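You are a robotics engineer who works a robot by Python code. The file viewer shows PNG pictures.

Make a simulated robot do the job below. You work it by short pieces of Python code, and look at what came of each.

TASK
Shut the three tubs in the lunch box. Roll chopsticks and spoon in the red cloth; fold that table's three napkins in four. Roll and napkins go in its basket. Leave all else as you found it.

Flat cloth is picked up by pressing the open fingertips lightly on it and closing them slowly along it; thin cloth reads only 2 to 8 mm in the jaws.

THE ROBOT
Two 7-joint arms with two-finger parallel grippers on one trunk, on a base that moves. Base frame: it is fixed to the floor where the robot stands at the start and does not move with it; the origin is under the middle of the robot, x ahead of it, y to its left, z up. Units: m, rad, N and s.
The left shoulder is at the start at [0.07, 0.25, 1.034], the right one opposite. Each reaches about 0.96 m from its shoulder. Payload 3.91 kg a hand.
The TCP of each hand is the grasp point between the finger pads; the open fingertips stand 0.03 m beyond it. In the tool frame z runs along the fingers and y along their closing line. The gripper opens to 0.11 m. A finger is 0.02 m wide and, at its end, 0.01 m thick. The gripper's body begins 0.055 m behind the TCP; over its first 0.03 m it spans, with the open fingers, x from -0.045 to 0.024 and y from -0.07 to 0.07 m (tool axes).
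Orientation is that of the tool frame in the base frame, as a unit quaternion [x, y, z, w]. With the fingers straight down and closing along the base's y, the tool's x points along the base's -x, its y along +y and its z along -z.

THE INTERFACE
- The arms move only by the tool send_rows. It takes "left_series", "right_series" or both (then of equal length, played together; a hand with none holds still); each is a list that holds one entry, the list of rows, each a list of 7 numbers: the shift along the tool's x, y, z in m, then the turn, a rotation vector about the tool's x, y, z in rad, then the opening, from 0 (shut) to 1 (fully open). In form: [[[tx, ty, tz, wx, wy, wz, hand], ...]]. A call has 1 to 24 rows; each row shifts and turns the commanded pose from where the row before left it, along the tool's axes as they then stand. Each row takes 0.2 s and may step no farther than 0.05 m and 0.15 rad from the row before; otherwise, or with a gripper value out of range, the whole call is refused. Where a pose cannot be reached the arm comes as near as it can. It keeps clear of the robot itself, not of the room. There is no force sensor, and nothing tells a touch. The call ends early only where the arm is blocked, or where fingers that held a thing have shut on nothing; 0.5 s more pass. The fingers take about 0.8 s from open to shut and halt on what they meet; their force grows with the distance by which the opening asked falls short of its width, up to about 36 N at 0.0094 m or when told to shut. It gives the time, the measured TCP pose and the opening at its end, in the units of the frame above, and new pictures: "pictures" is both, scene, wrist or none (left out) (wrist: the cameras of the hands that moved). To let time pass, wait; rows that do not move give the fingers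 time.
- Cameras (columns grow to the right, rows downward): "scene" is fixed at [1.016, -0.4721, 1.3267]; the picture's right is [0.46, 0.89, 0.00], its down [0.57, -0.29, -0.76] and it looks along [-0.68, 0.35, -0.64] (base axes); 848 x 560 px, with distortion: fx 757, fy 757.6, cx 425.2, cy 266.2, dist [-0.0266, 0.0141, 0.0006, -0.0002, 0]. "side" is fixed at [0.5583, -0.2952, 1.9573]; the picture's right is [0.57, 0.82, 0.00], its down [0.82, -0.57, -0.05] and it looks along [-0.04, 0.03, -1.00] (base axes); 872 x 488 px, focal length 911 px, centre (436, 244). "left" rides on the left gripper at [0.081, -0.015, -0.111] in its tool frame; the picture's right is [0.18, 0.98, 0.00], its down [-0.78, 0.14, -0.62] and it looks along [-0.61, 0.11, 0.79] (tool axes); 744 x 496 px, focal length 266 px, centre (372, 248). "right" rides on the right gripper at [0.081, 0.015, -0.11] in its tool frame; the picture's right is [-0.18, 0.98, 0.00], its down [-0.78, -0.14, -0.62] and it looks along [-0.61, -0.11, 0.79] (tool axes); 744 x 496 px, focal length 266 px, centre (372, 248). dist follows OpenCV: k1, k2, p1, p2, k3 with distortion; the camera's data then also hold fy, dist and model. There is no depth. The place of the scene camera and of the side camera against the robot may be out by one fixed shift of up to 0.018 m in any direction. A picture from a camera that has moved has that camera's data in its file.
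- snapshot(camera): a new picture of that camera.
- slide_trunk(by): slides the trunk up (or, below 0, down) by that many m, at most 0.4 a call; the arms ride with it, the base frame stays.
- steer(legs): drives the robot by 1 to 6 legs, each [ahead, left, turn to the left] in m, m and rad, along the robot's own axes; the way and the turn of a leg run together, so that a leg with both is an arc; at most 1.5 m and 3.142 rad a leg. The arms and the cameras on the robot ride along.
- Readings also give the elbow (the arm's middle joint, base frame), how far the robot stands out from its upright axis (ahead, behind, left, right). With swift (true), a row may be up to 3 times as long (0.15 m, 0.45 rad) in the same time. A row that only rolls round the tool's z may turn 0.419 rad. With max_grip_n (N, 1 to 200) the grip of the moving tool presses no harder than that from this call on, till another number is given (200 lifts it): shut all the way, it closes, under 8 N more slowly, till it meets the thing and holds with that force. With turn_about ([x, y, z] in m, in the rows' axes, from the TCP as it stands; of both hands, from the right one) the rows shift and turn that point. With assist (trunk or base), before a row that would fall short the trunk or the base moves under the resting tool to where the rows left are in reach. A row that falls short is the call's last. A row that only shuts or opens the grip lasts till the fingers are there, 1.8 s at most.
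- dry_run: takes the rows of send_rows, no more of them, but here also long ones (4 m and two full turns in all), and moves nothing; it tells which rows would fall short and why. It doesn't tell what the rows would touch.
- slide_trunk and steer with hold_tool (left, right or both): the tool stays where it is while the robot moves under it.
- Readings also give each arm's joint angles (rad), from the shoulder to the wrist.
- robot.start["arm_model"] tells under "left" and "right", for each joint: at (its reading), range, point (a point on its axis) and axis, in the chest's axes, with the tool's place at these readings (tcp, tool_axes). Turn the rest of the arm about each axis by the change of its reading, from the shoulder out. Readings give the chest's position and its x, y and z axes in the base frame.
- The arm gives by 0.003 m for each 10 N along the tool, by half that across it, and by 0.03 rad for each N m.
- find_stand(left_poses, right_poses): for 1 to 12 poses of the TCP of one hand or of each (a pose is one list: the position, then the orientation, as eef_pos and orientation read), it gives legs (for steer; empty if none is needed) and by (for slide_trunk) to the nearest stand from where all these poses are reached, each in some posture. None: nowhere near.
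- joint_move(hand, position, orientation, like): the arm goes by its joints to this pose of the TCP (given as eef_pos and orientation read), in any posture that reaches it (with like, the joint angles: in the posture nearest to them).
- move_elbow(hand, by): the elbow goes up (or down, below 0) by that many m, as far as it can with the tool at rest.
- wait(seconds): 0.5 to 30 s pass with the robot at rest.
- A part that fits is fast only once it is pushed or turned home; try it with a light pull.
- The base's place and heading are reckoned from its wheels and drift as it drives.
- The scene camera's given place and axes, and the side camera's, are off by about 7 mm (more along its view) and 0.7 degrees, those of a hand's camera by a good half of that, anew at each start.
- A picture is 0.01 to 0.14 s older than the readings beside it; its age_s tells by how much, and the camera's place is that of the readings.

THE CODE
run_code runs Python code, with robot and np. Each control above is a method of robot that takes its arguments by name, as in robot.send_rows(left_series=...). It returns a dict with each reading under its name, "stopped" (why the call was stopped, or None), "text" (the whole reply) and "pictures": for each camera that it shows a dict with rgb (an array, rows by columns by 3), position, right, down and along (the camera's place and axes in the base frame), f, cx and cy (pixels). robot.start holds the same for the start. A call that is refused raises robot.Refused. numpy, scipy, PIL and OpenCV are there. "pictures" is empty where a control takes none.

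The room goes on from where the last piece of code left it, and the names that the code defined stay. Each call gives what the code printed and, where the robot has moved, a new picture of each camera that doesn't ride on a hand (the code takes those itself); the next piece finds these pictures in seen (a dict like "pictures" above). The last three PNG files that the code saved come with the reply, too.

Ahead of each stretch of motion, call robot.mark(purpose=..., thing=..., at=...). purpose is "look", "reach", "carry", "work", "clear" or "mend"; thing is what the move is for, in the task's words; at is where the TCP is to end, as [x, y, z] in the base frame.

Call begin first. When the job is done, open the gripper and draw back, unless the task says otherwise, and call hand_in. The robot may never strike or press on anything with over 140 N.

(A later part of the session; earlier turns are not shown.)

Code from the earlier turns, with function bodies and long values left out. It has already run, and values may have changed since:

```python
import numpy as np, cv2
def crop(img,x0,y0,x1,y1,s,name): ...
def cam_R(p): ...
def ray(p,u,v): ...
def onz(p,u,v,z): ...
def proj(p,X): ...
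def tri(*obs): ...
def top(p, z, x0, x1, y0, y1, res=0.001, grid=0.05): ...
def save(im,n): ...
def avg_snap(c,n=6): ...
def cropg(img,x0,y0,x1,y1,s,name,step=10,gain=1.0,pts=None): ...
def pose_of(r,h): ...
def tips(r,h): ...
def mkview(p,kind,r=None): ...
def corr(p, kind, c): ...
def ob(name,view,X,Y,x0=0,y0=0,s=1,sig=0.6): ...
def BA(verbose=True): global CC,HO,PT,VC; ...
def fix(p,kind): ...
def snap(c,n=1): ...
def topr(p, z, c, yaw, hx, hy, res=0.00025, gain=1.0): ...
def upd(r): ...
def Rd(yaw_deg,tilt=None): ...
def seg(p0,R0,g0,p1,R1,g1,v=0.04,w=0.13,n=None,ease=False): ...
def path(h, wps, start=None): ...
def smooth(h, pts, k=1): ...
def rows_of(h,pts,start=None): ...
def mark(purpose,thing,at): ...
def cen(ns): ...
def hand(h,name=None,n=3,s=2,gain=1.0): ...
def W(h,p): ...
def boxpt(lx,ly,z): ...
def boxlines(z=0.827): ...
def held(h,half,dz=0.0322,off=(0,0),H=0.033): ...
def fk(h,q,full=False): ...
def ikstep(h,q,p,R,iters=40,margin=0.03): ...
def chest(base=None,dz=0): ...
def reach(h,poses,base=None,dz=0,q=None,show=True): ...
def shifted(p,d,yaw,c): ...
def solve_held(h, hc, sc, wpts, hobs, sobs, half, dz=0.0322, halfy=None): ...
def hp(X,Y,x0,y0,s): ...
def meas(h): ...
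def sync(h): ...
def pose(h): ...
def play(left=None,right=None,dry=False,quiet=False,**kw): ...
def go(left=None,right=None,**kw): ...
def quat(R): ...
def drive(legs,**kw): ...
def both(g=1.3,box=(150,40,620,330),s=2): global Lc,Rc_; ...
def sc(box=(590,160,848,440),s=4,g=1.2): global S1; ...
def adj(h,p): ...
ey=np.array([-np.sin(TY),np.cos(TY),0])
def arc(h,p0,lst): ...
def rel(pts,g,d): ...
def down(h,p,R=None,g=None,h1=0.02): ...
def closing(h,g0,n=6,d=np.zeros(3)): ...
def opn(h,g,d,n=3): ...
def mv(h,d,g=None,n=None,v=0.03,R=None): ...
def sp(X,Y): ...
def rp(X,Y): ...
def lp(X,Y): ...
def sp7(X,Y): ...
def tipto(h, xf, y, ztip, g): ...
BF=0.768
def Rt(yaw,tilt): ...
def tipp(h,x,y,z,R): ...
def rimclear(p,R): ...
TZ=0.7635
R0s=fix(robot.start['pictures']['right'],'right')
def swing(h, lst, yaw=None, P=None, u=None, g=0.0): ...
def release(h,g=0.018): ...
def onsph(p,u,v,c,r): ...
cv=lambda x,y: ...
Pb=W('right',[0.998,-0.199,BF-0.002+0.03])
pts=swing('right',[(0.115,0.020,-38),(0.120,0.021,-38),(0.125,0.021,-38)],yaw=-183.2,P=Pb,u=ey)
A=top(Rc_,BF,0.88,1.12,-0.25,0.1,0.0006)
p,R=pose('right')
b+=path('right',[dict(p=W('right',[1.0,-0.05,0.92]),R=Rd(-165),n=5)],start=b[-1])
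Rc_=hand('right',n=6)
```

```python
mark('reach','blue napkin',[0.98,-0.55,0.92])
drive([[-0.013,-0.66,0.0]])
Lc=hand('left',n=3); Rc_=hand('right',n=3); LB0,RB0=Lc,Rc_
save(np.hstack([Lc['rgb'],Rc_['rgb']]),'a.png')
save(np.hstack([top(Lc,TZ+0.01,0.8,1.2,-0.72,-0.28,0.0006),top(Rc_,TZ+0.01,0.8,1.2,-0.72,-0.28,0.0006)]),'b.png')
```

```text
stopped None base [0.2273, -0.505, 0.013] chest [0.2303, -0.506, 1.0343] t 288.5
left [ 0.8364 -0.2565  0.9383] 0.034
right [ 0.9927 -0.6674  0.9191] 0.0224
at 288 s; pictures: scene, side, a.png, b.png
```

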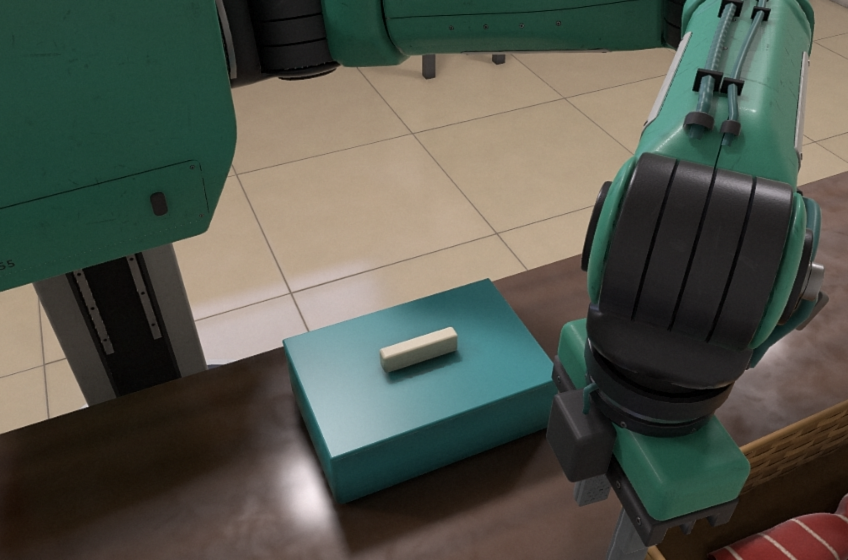

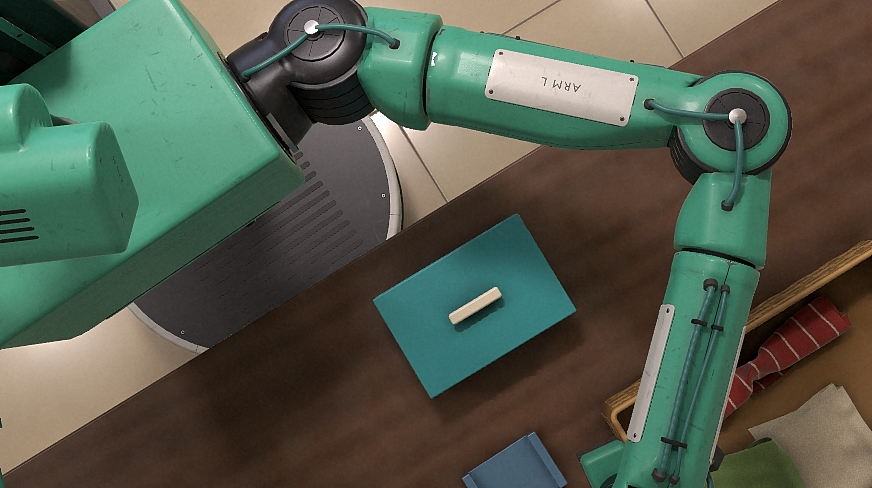

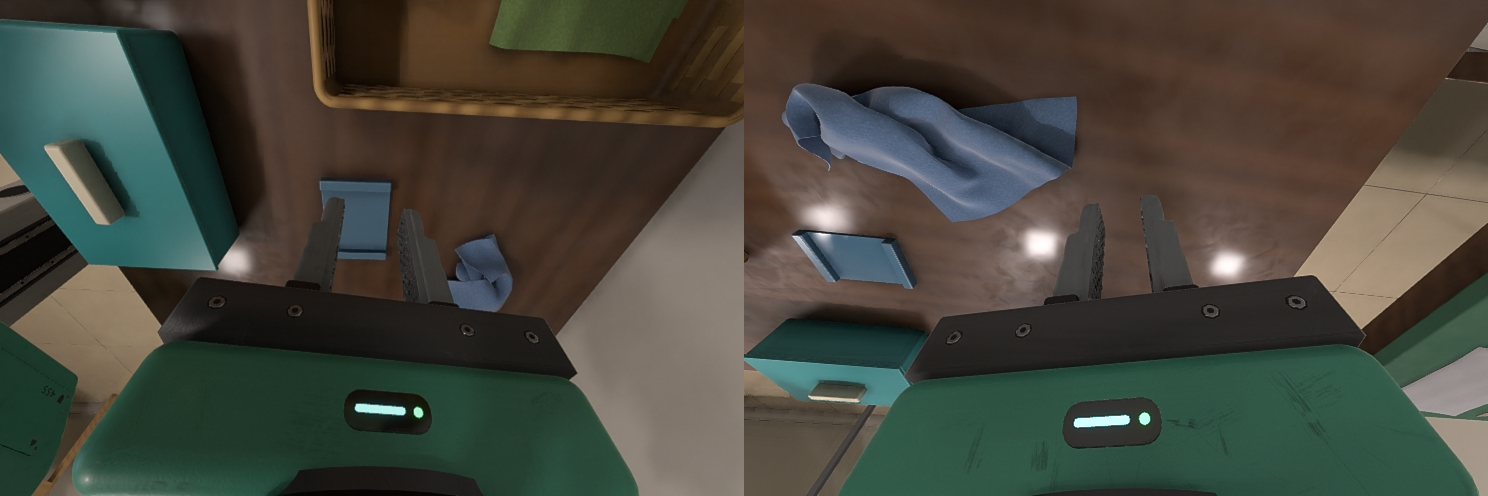

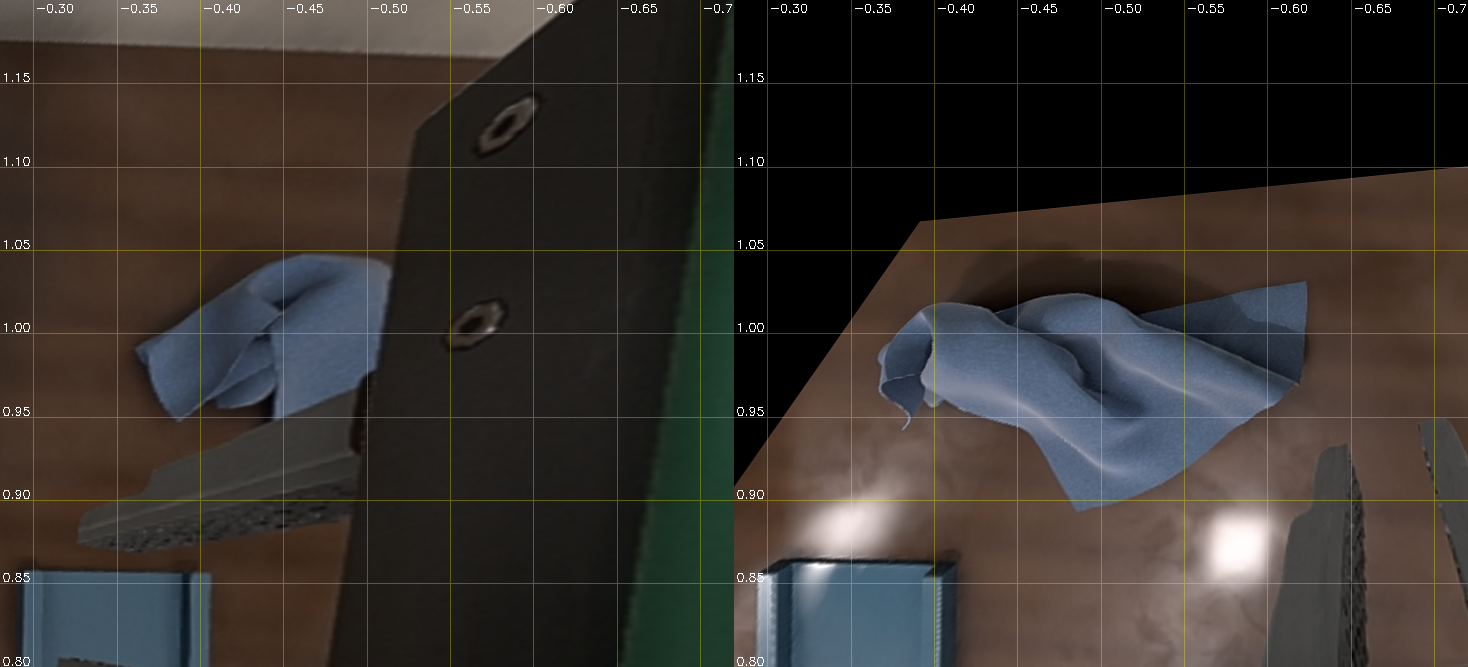

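```python
Rc_=hand('right',n=6); Lc=hand('left',n=6)
cropg(Rc_['rgb'],25,65,345,235,5,'a.png',gain=1.7)
cropg(Lc['rgb'],435,220,535,320,9,'b.png',gain=1.8)
L0s=fix(robot.start['pictures']['left'],'left')
cropg(L0s['rgb'],0,275,110,365,9,'c.png',gain=1.6)
```

```text
at 288 s; pictures: a.png, b.png, c.png
```

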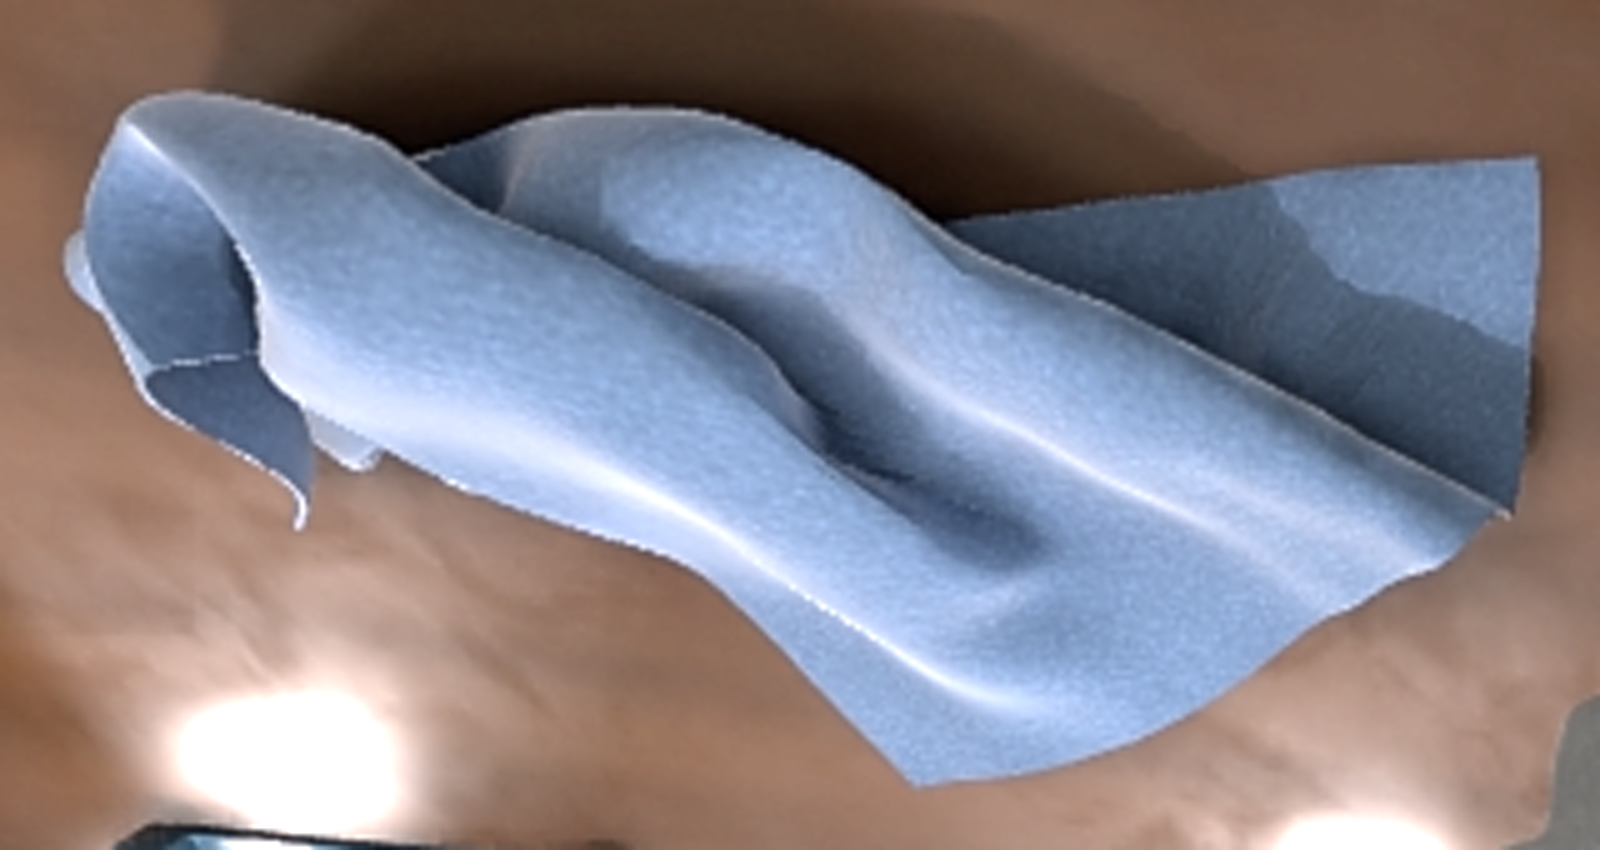

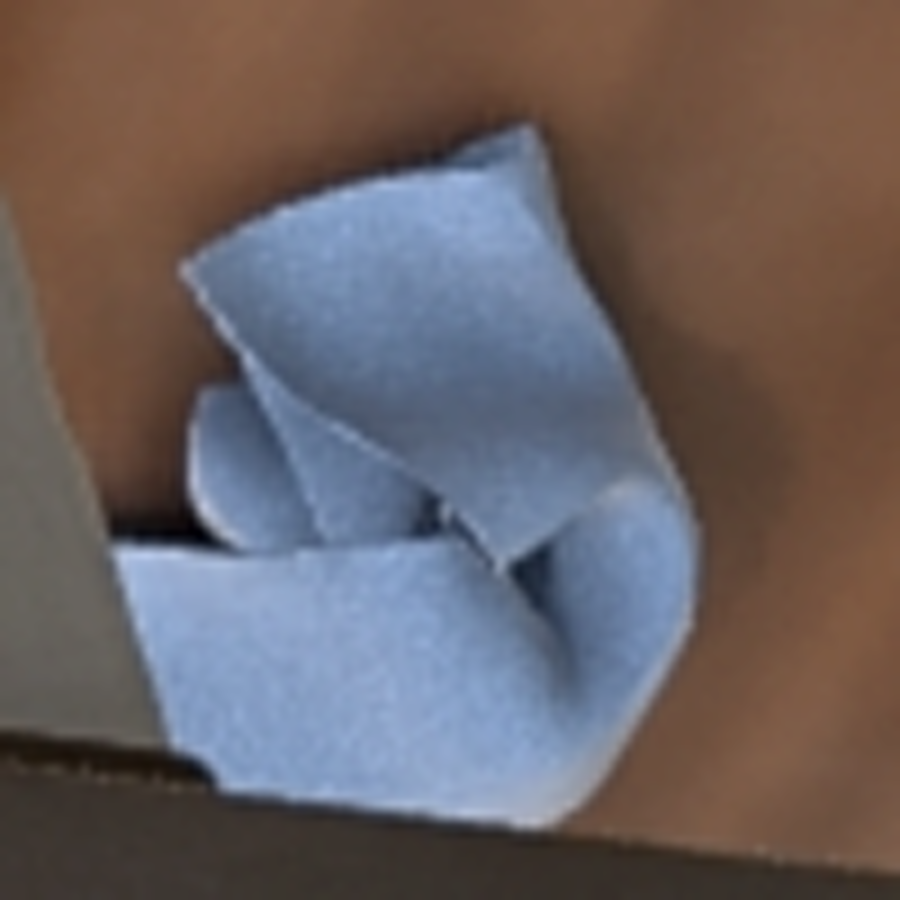

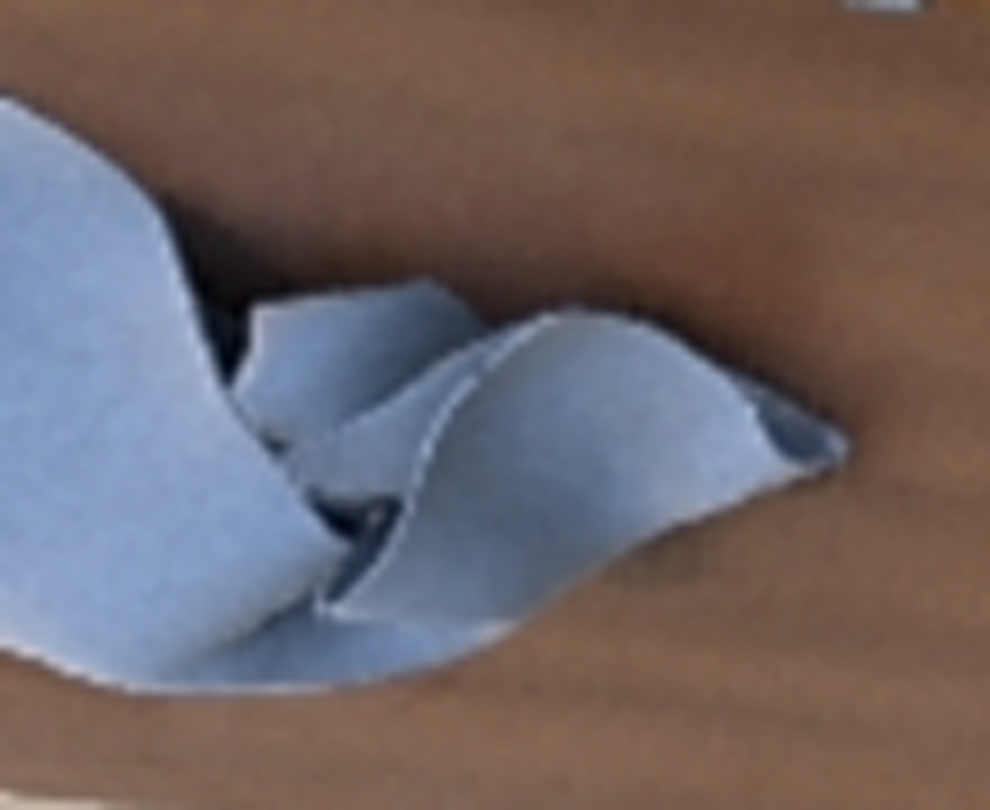

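```python
cvb=lambda x,y:(25+(x+.5)/5-.5,65+(y+.5)/5-.5)
C2=onz(Rc_,*cvb(1537,158),0.7645); C1=onz(Rc_,*cvb(918,787),0.7645)
def ang(a,b): return np.degrees(np.arctan2(*(b-a)[1::-1]))
print(C2,C1)
print('C2 edges',ang(C2,onz(Rc_,*cvb(1530,400),0.765)),ang(C2,onz(Rc_,*cvb(1270,183),0.765)))
print('C1 edges',ang(C1,onz(Rc_,*cvb(1130,745),0.765)),ang(C1,onz(Rc_,*cvb(720,585),0.765)))
d2=np.array([np.cos(np.radians(138)),np.sin(np.radians(138)),0])
P2=C2+d2*0.026; P2[2]=0.7935
mark('reach','blue napkin',P2)
go(right=path('right',[dict(p=W('right',P2+[0,0,0.045]),R=Rd(-132),g=0.028,n=8)]),left=path('left',[dict(p=W('left',[0.85,-0.42,0.92]),R=Rd(-115),g=0.028,n=8)]))
Lc=hand('left',n=3); Rc_=hand('right',n=3)
save(np.hstack([Lc['rgb'],Rc_['rgb']]),'a.png')
save(np.hstack([top(Lc,0.7645,0.85,1.1,-0.68,-0.35,0.0005),top(Rc_,0.7645,0.85,1.1,-0.68,-0.35,0.0005)]),'b.png')
```

```text
[ 1.0299 -0.622   0.7645] [ 0.8867 -0.4801  0.7645]
C2 edges 178.71464848627255 100.38406488320196
C1 edges -71.78313744422296 29.804538016461827
left at [ 0.8489 -0.4221  0.9194] err mm [ 0.1 -0.1 -0. ] rot [0.  0.2 0.1] open 0.028 q [ 1.78  0.43 -1.67  1.54  1.76 -1.57 -0.92] t 291.7
right at [ 1.0114 -0.6063  0.8366] err mm [-0.2  0.  -0.4] rot [0.  0.3 0.2] open 0.0288 q [ 1.55  0.19 -1.53  0.81 -1.61  1.58 -0.21] t 291.7
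at 292 s; pictures: scene, side, a.png, b.png
```

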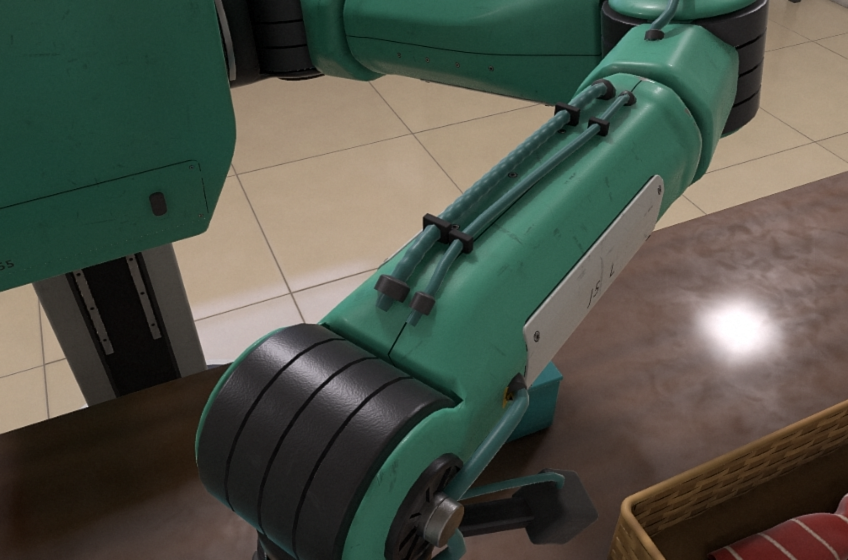

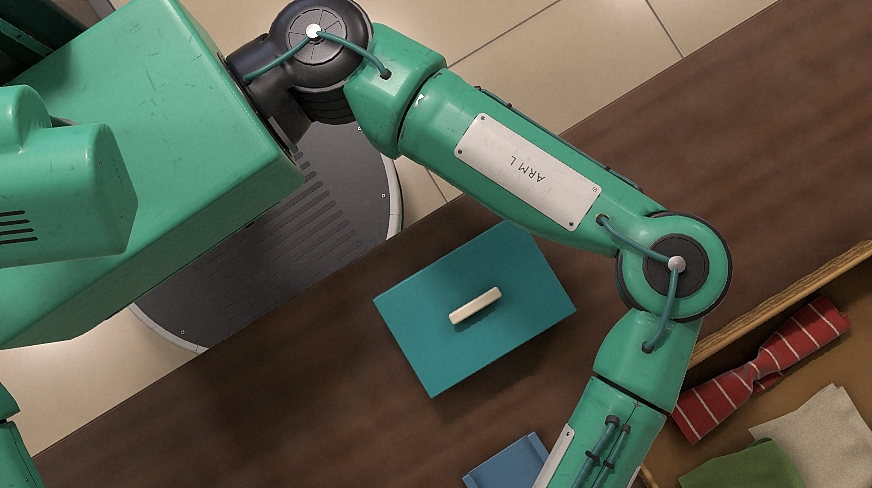

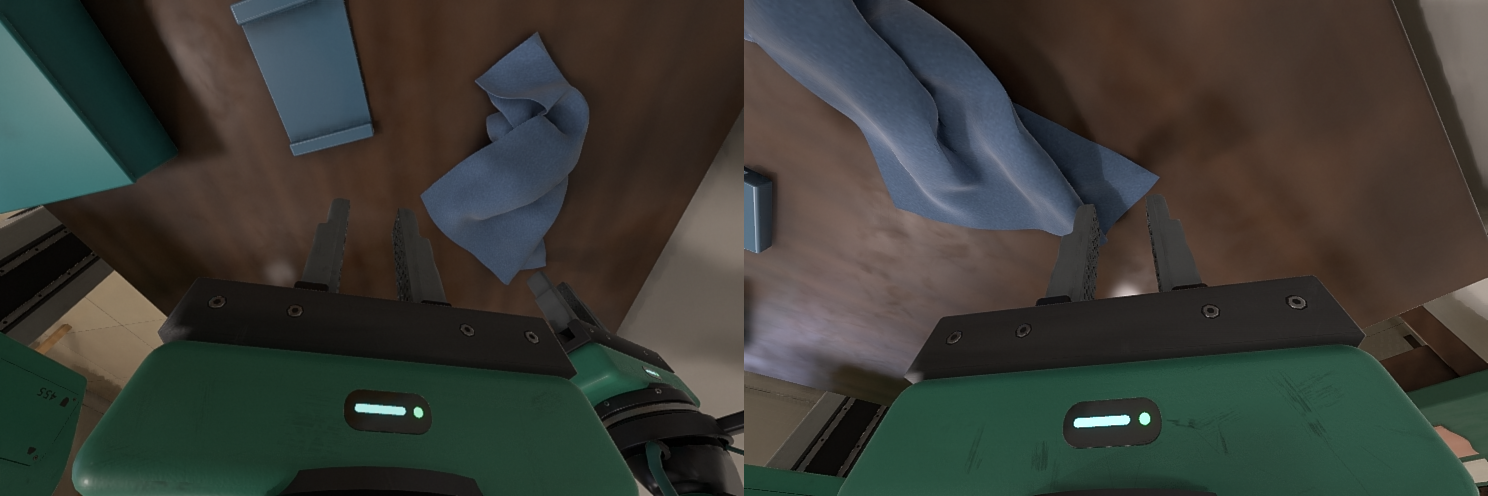

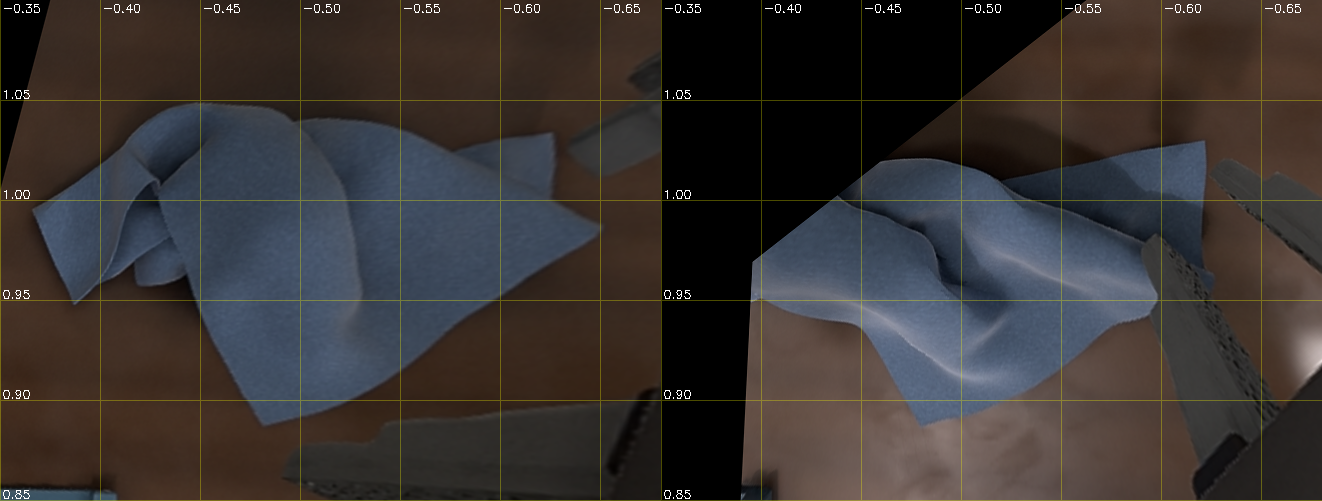

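```python
print('ridge tip',tri((Lc,509,285),(RB0,*cvb(1512,517))),tri((Lc,509,285),(Rc_,361,245)))
print('C2',onz(Rc_,415.5,177,0.7645),tri((Rc_,415.5,177),(RB0,*cvb(1537,158))))
print('C1',tri((Lc,421,196),(RB0,*cvb(918,787))))
cropg(Rc_['rgb'],230,70,450,270,5,'a.png',gain=1.7)
```

```text
ridge tip (array([ 0.9767, -0.6211,  0.7915]), [0.0004, 0.0004]) (array([ 0.9759, -0.6158,  0.7945]), [0.001, 0.001])
C2 [ 1.0299 -0.6218  0.7645] (array([ 1.0298, -0.622 ,  0.7641]), [0.0, 0.0])
C1 (array([ 0.8883, -0.4816,  0.7668]), [0.0001, 0.0001])
at 292 s; pictures: a.png
```

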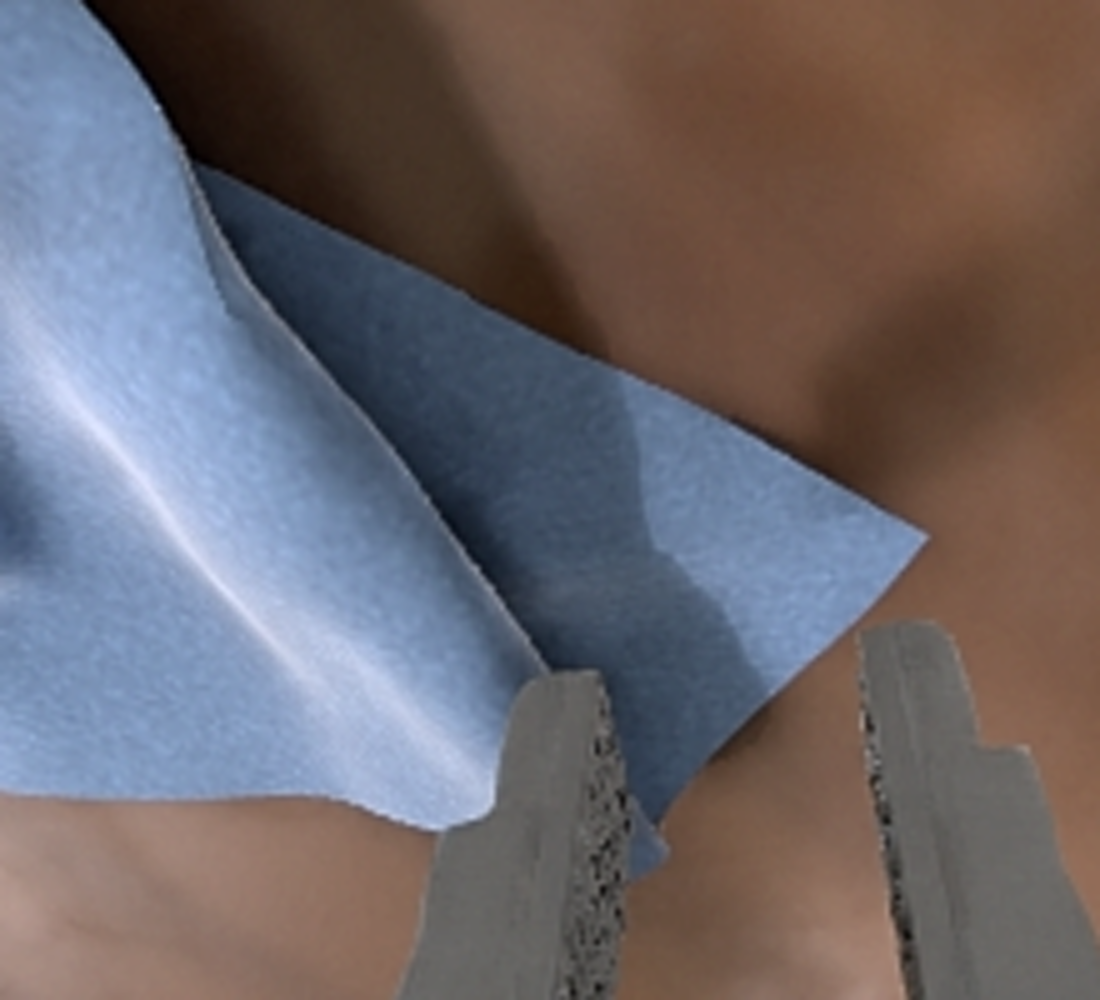

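```python
R=Rd(-132); q=W('right',P2)
pts=[(q-d2*0.012+[0,0,0.036],R,0.028),(q-d2*0.015+[0,0,0.02],R,0.028),(q-d2*0.011+[0,0,0.009],R,0.028),(q-d2*0.002+[0,0,0.007],R,0.028),(q+[0,0,0.004],R,0.028),(q,R,0.028)]
go(right=pts)
play(right=closing('right',0.028,7,-d2*0.006),max_grip_n=18)
Lc=hand('left',n=2); Rc_=hand('right',n=2)
save(np.hstack([cropg(Lc['rgb'],400,20,640,320,3,None,gain=1.7),cropg(Rc_['rgb'],180,0,480,300,3,None,gain=1.7)]),'a.png')
```

```text
right at [ 1.0114 -0.6061  0.7945] err mm [-0.2  0.2  2.5] rot [-0.1 -0.   0.2] open 0.0276 q [ 1.5   0.18 -1.55  0.8  -1.63  1.52 -0.22] t 293.9
right at [ 1.0157 -0.6097  0.7945] err mm [-0.3  0.6  2.5] rot [0.2 0.1 0.2] open 0.0 q [ 1.5   0.18 -1.55  0.77 -1.63  1.52 -0.24] t 306.7
at 307 s; pictures: scene, side, a.png
```

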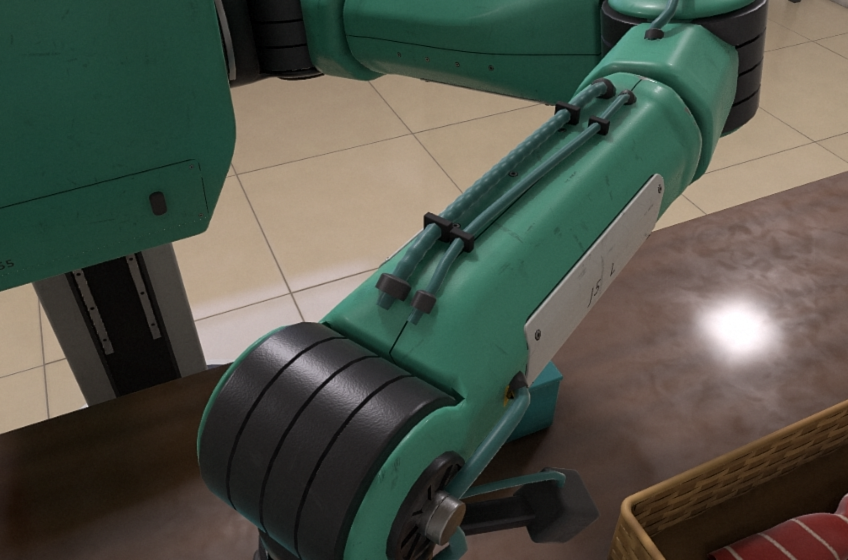

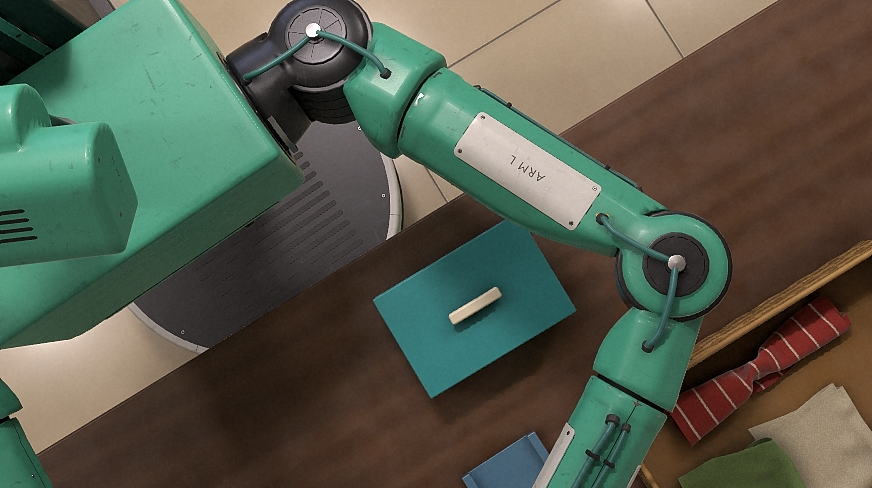

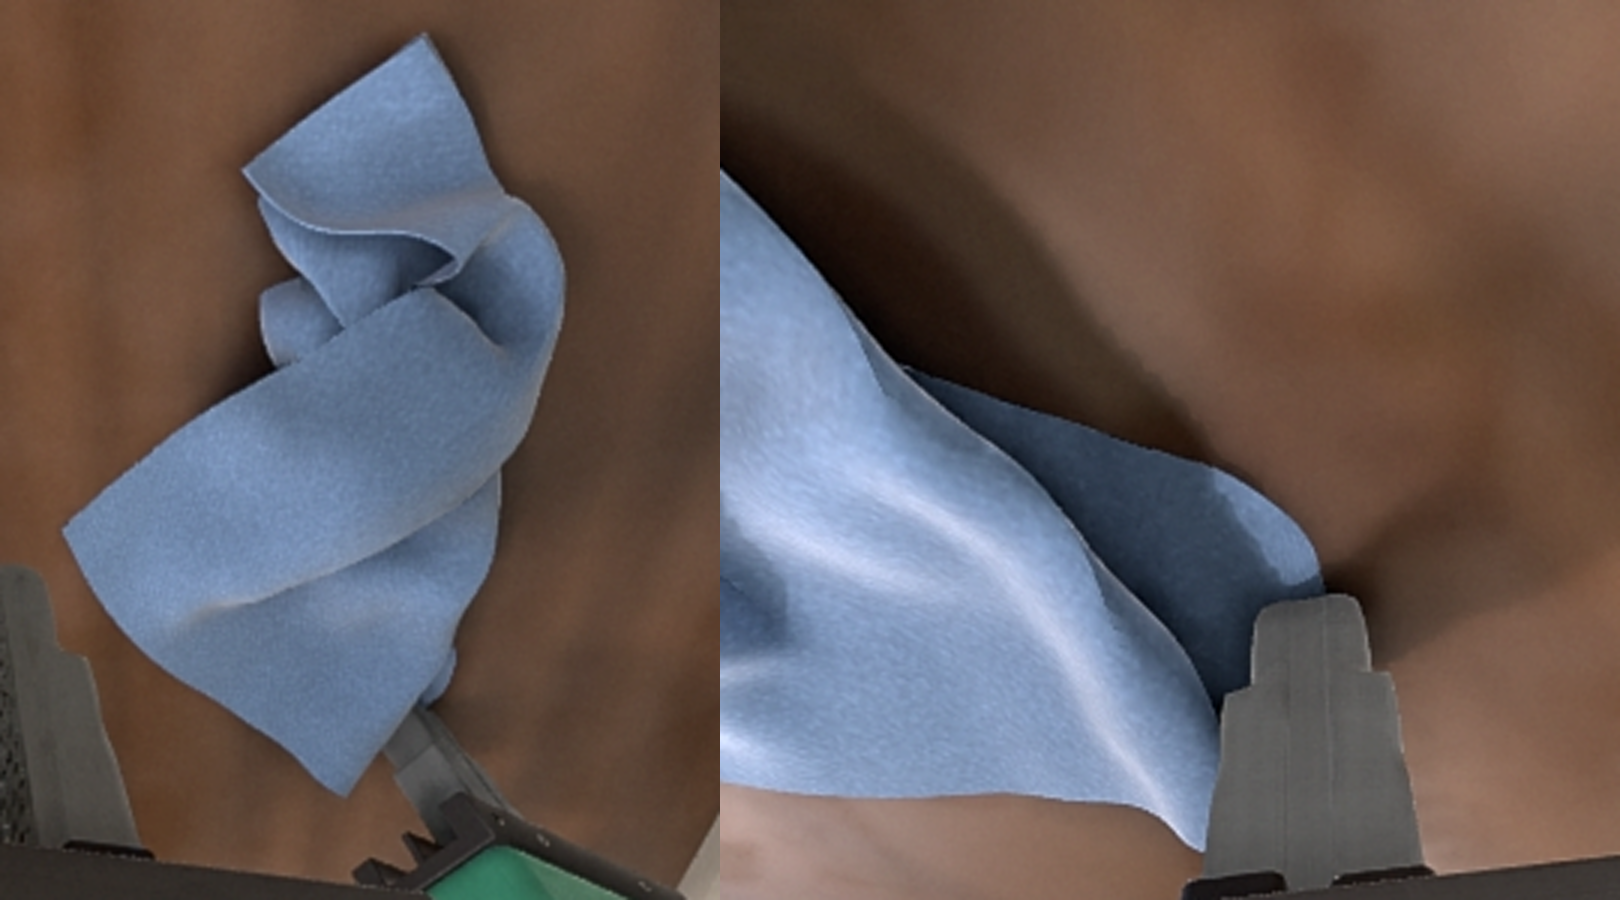

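```python
p,R=pose('right')
mark('mend','blue napkin',p+[0,0,0.03])
go(right=[(p+[0,0,0.008],R,0.0),(p+[0,0,0.018]-d2*0.003,R,0.0),(p+[0,0,0.028]-d2*0.006,R,0.0)])
Lc=hand('left',n=2); Rc_=hand('right',n=3)
save(np.hstack([cropg(Lc['rgb'],480,180,600,320,6,None,gain=1.7),cropg(Rc_['rgb'],300,110,440,250,6,None,gain=1.9)]),'a.png')
```

```text
right at [ 1.0204 -0.6142  0.8194] err mm [-0.1  0.1 -0.6] rot [0.2 0.1 0. ] open 0.0 q [ 1.53  0.18 -1.54  0.75 -1.62  1.55 -0.25] t 307.8
at 308 s; pictures: scene, side, a.png
```

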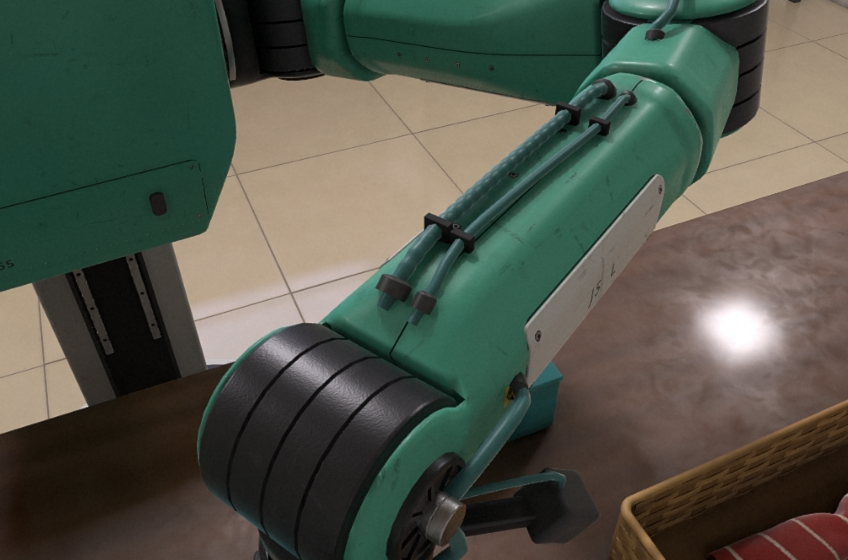

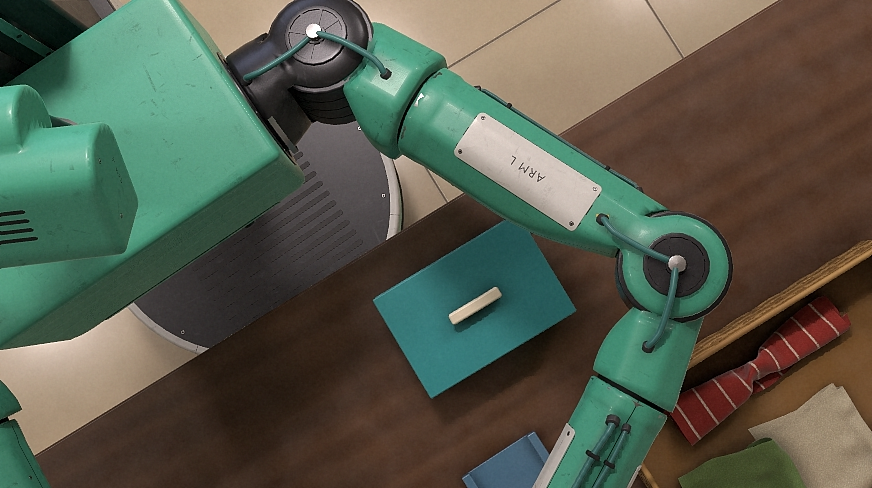

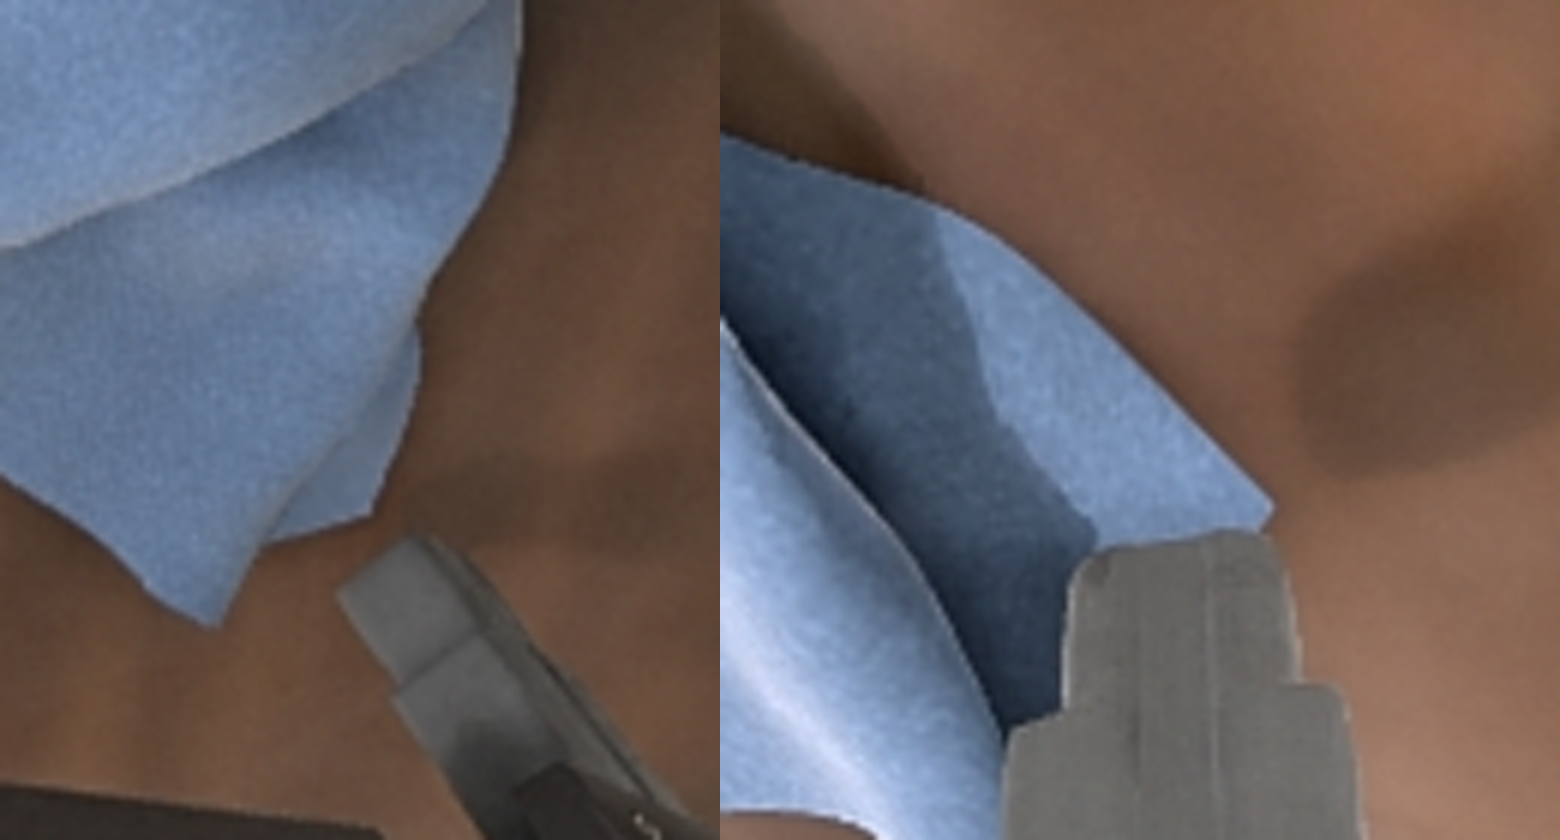

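```python
d1=np.array([np.cos(np.radians(-26)),np.sin(np.radians(-26)),0]); C1=np.array([0.888,-0.4815,0.0])
G1=0.036; P1=C1+d1*(0.015+G1/2); P1[2]=0.7925
mark('reach','blue napkin',P1)
b=path('right',[dict(p=W('right',[1.03,-0.69,0.875]),R=Rd(-150),g=0.038,n=4)])
a=path('left',[dict(p=W('left',[0.875,-0.455,0.89]),n=3),dict(p=W('left',P1+[0,0,0.04]),R=Rd(-116),g=G1,n=3),dict(p=W('left',P1+[0,0,0.01]),n=2),dict(p=W('left',P1),n=2)])
go(left=smooth('left',a),right=b)
Lc=hand('left',n=2); A=cropg(Lc['rgb'],200,60,520,300,2.5,None,gain=1.7)
u1=np.array([-d1[1],d1[0],0])
play(left=closing('left',G1,7,-u1*0.004-d1*0.004))
Lc=hand('left',n=2); Rc_=hand('right',n=2)
save(np.hstack([A,cropg(Lc['rgb'],200,60,520,300,2.5,None,gain=1.7)]),'a.png'); cropg(Rc_['rgb'],0,40,450,330,2.5,'b.png',gain=1.6)
```

```text
left at [ 0.9163 -0.4987  0.7966] err mm [-0.1 -0.7  4.7] rot [-0.1 -0.3  0.1] open 0.0356 q [ 1.6   0.16 -1.74  1.16  1.66 -1.42 -1.04] t 310.7
right at [ 1.0309 -0.6924  0.8736] err mm [-0.1 -0.7  0.1] rot [ 0.4  0.1 -0.1] open 0.0376 q [ 1.6   0.28 -1.52  0.75 -1.6   1.62 -0.04] t 310.7
left at [ 0.9116 -0.4999  0.7964] err mm [ 0.5 -0.1  4.5] rot [ 0.3 -0.2  0.1] open 0.002 q [ 1.6   0.17 -1.74  1.18  1.65 -1.42 -1.03] t 313.4
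at 313 s; pictures: scene, side, a.png, b.png
```

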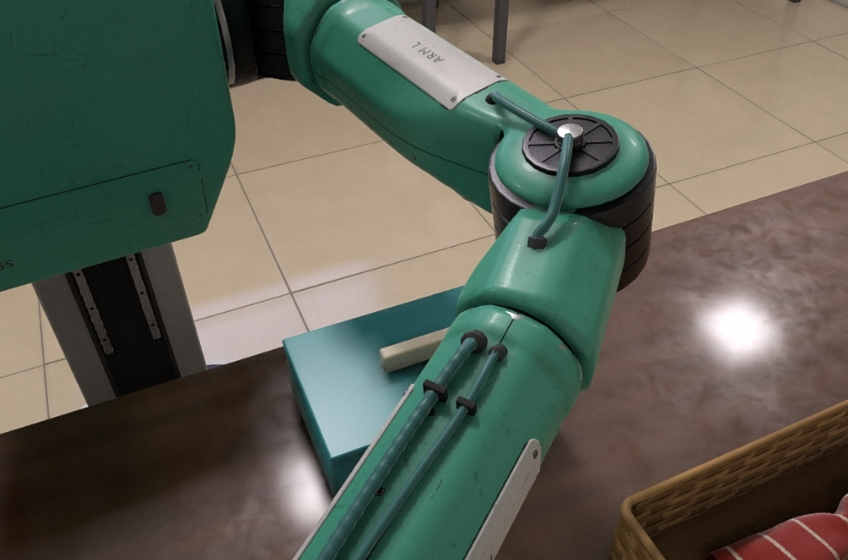

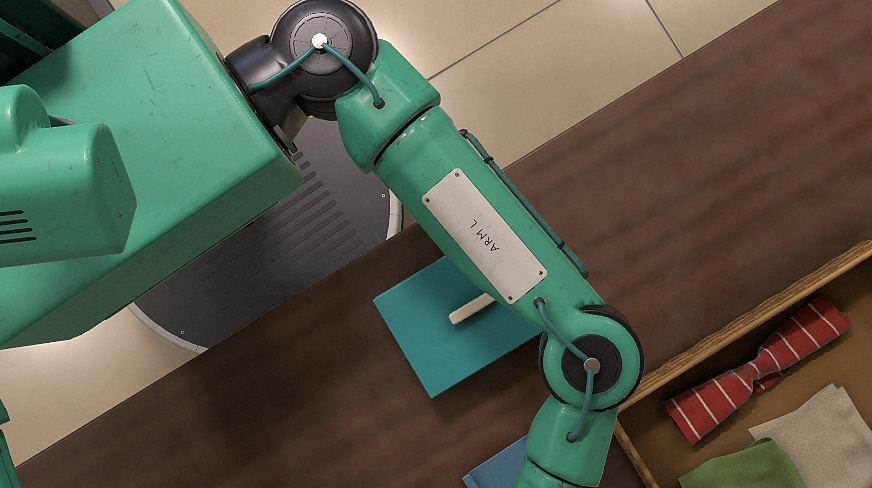

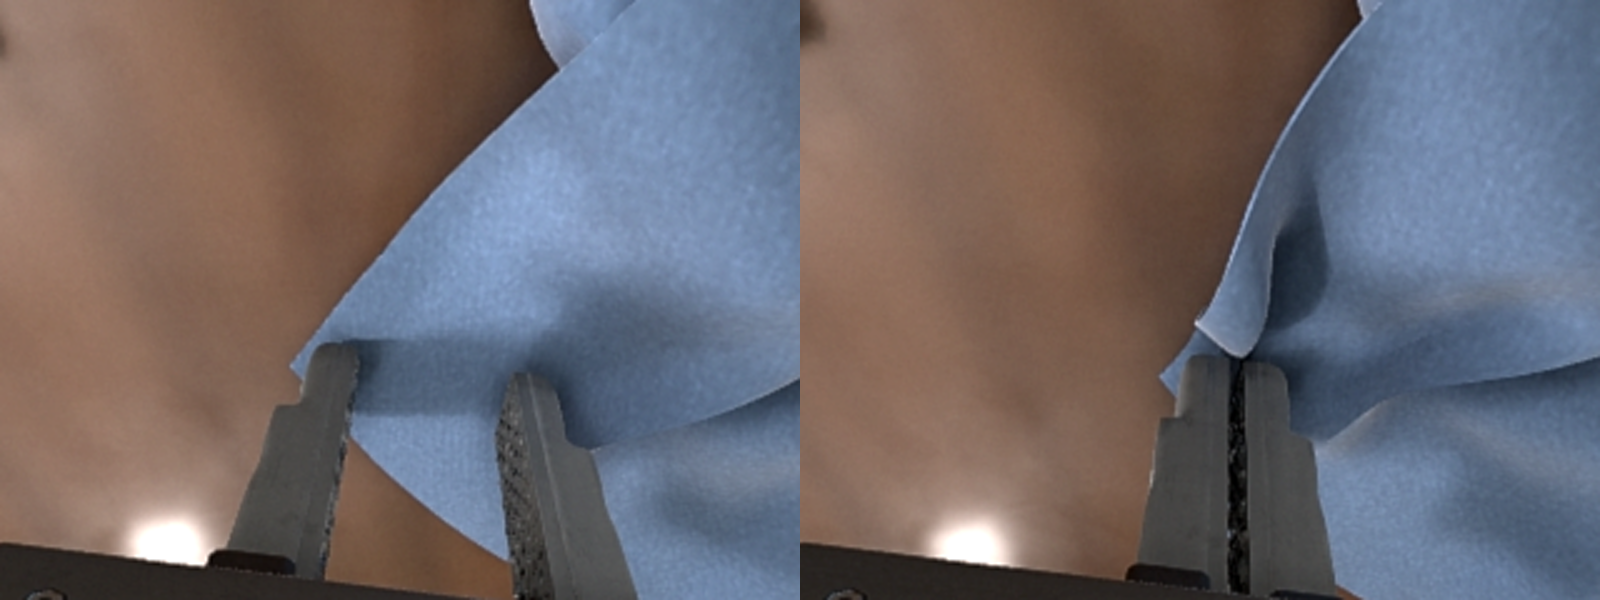

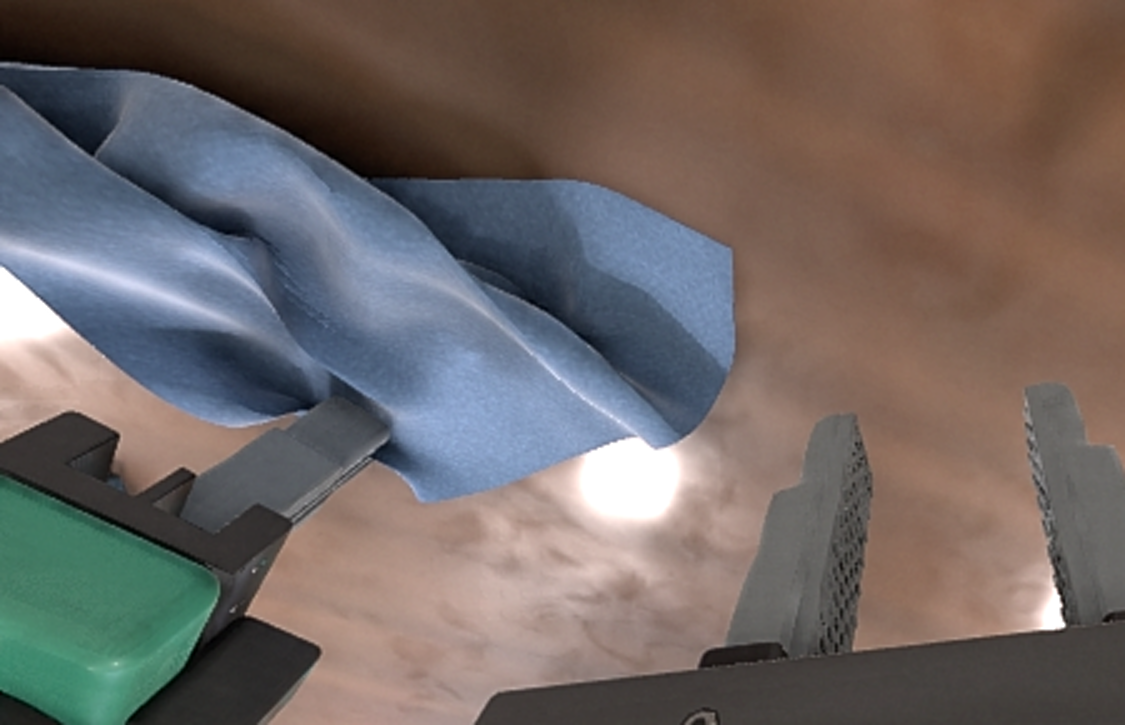

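```python
Rc_=hand('right',n=5)
save(np.hstack([top(RB0,0.7645,0.92,1.06,-0.66,-0.50,0.0003,grid=0.02),top(Rc_,0.7645,0.92,1.06,-0.66,-0.50,0.0003,grid=0.02)]),'b.png')
cropg(Rc_['rgb'],140,90,320,235,7,'a.png',gain=1.9)
```

```text
at 313 s; pictures: b.png, a.png
```

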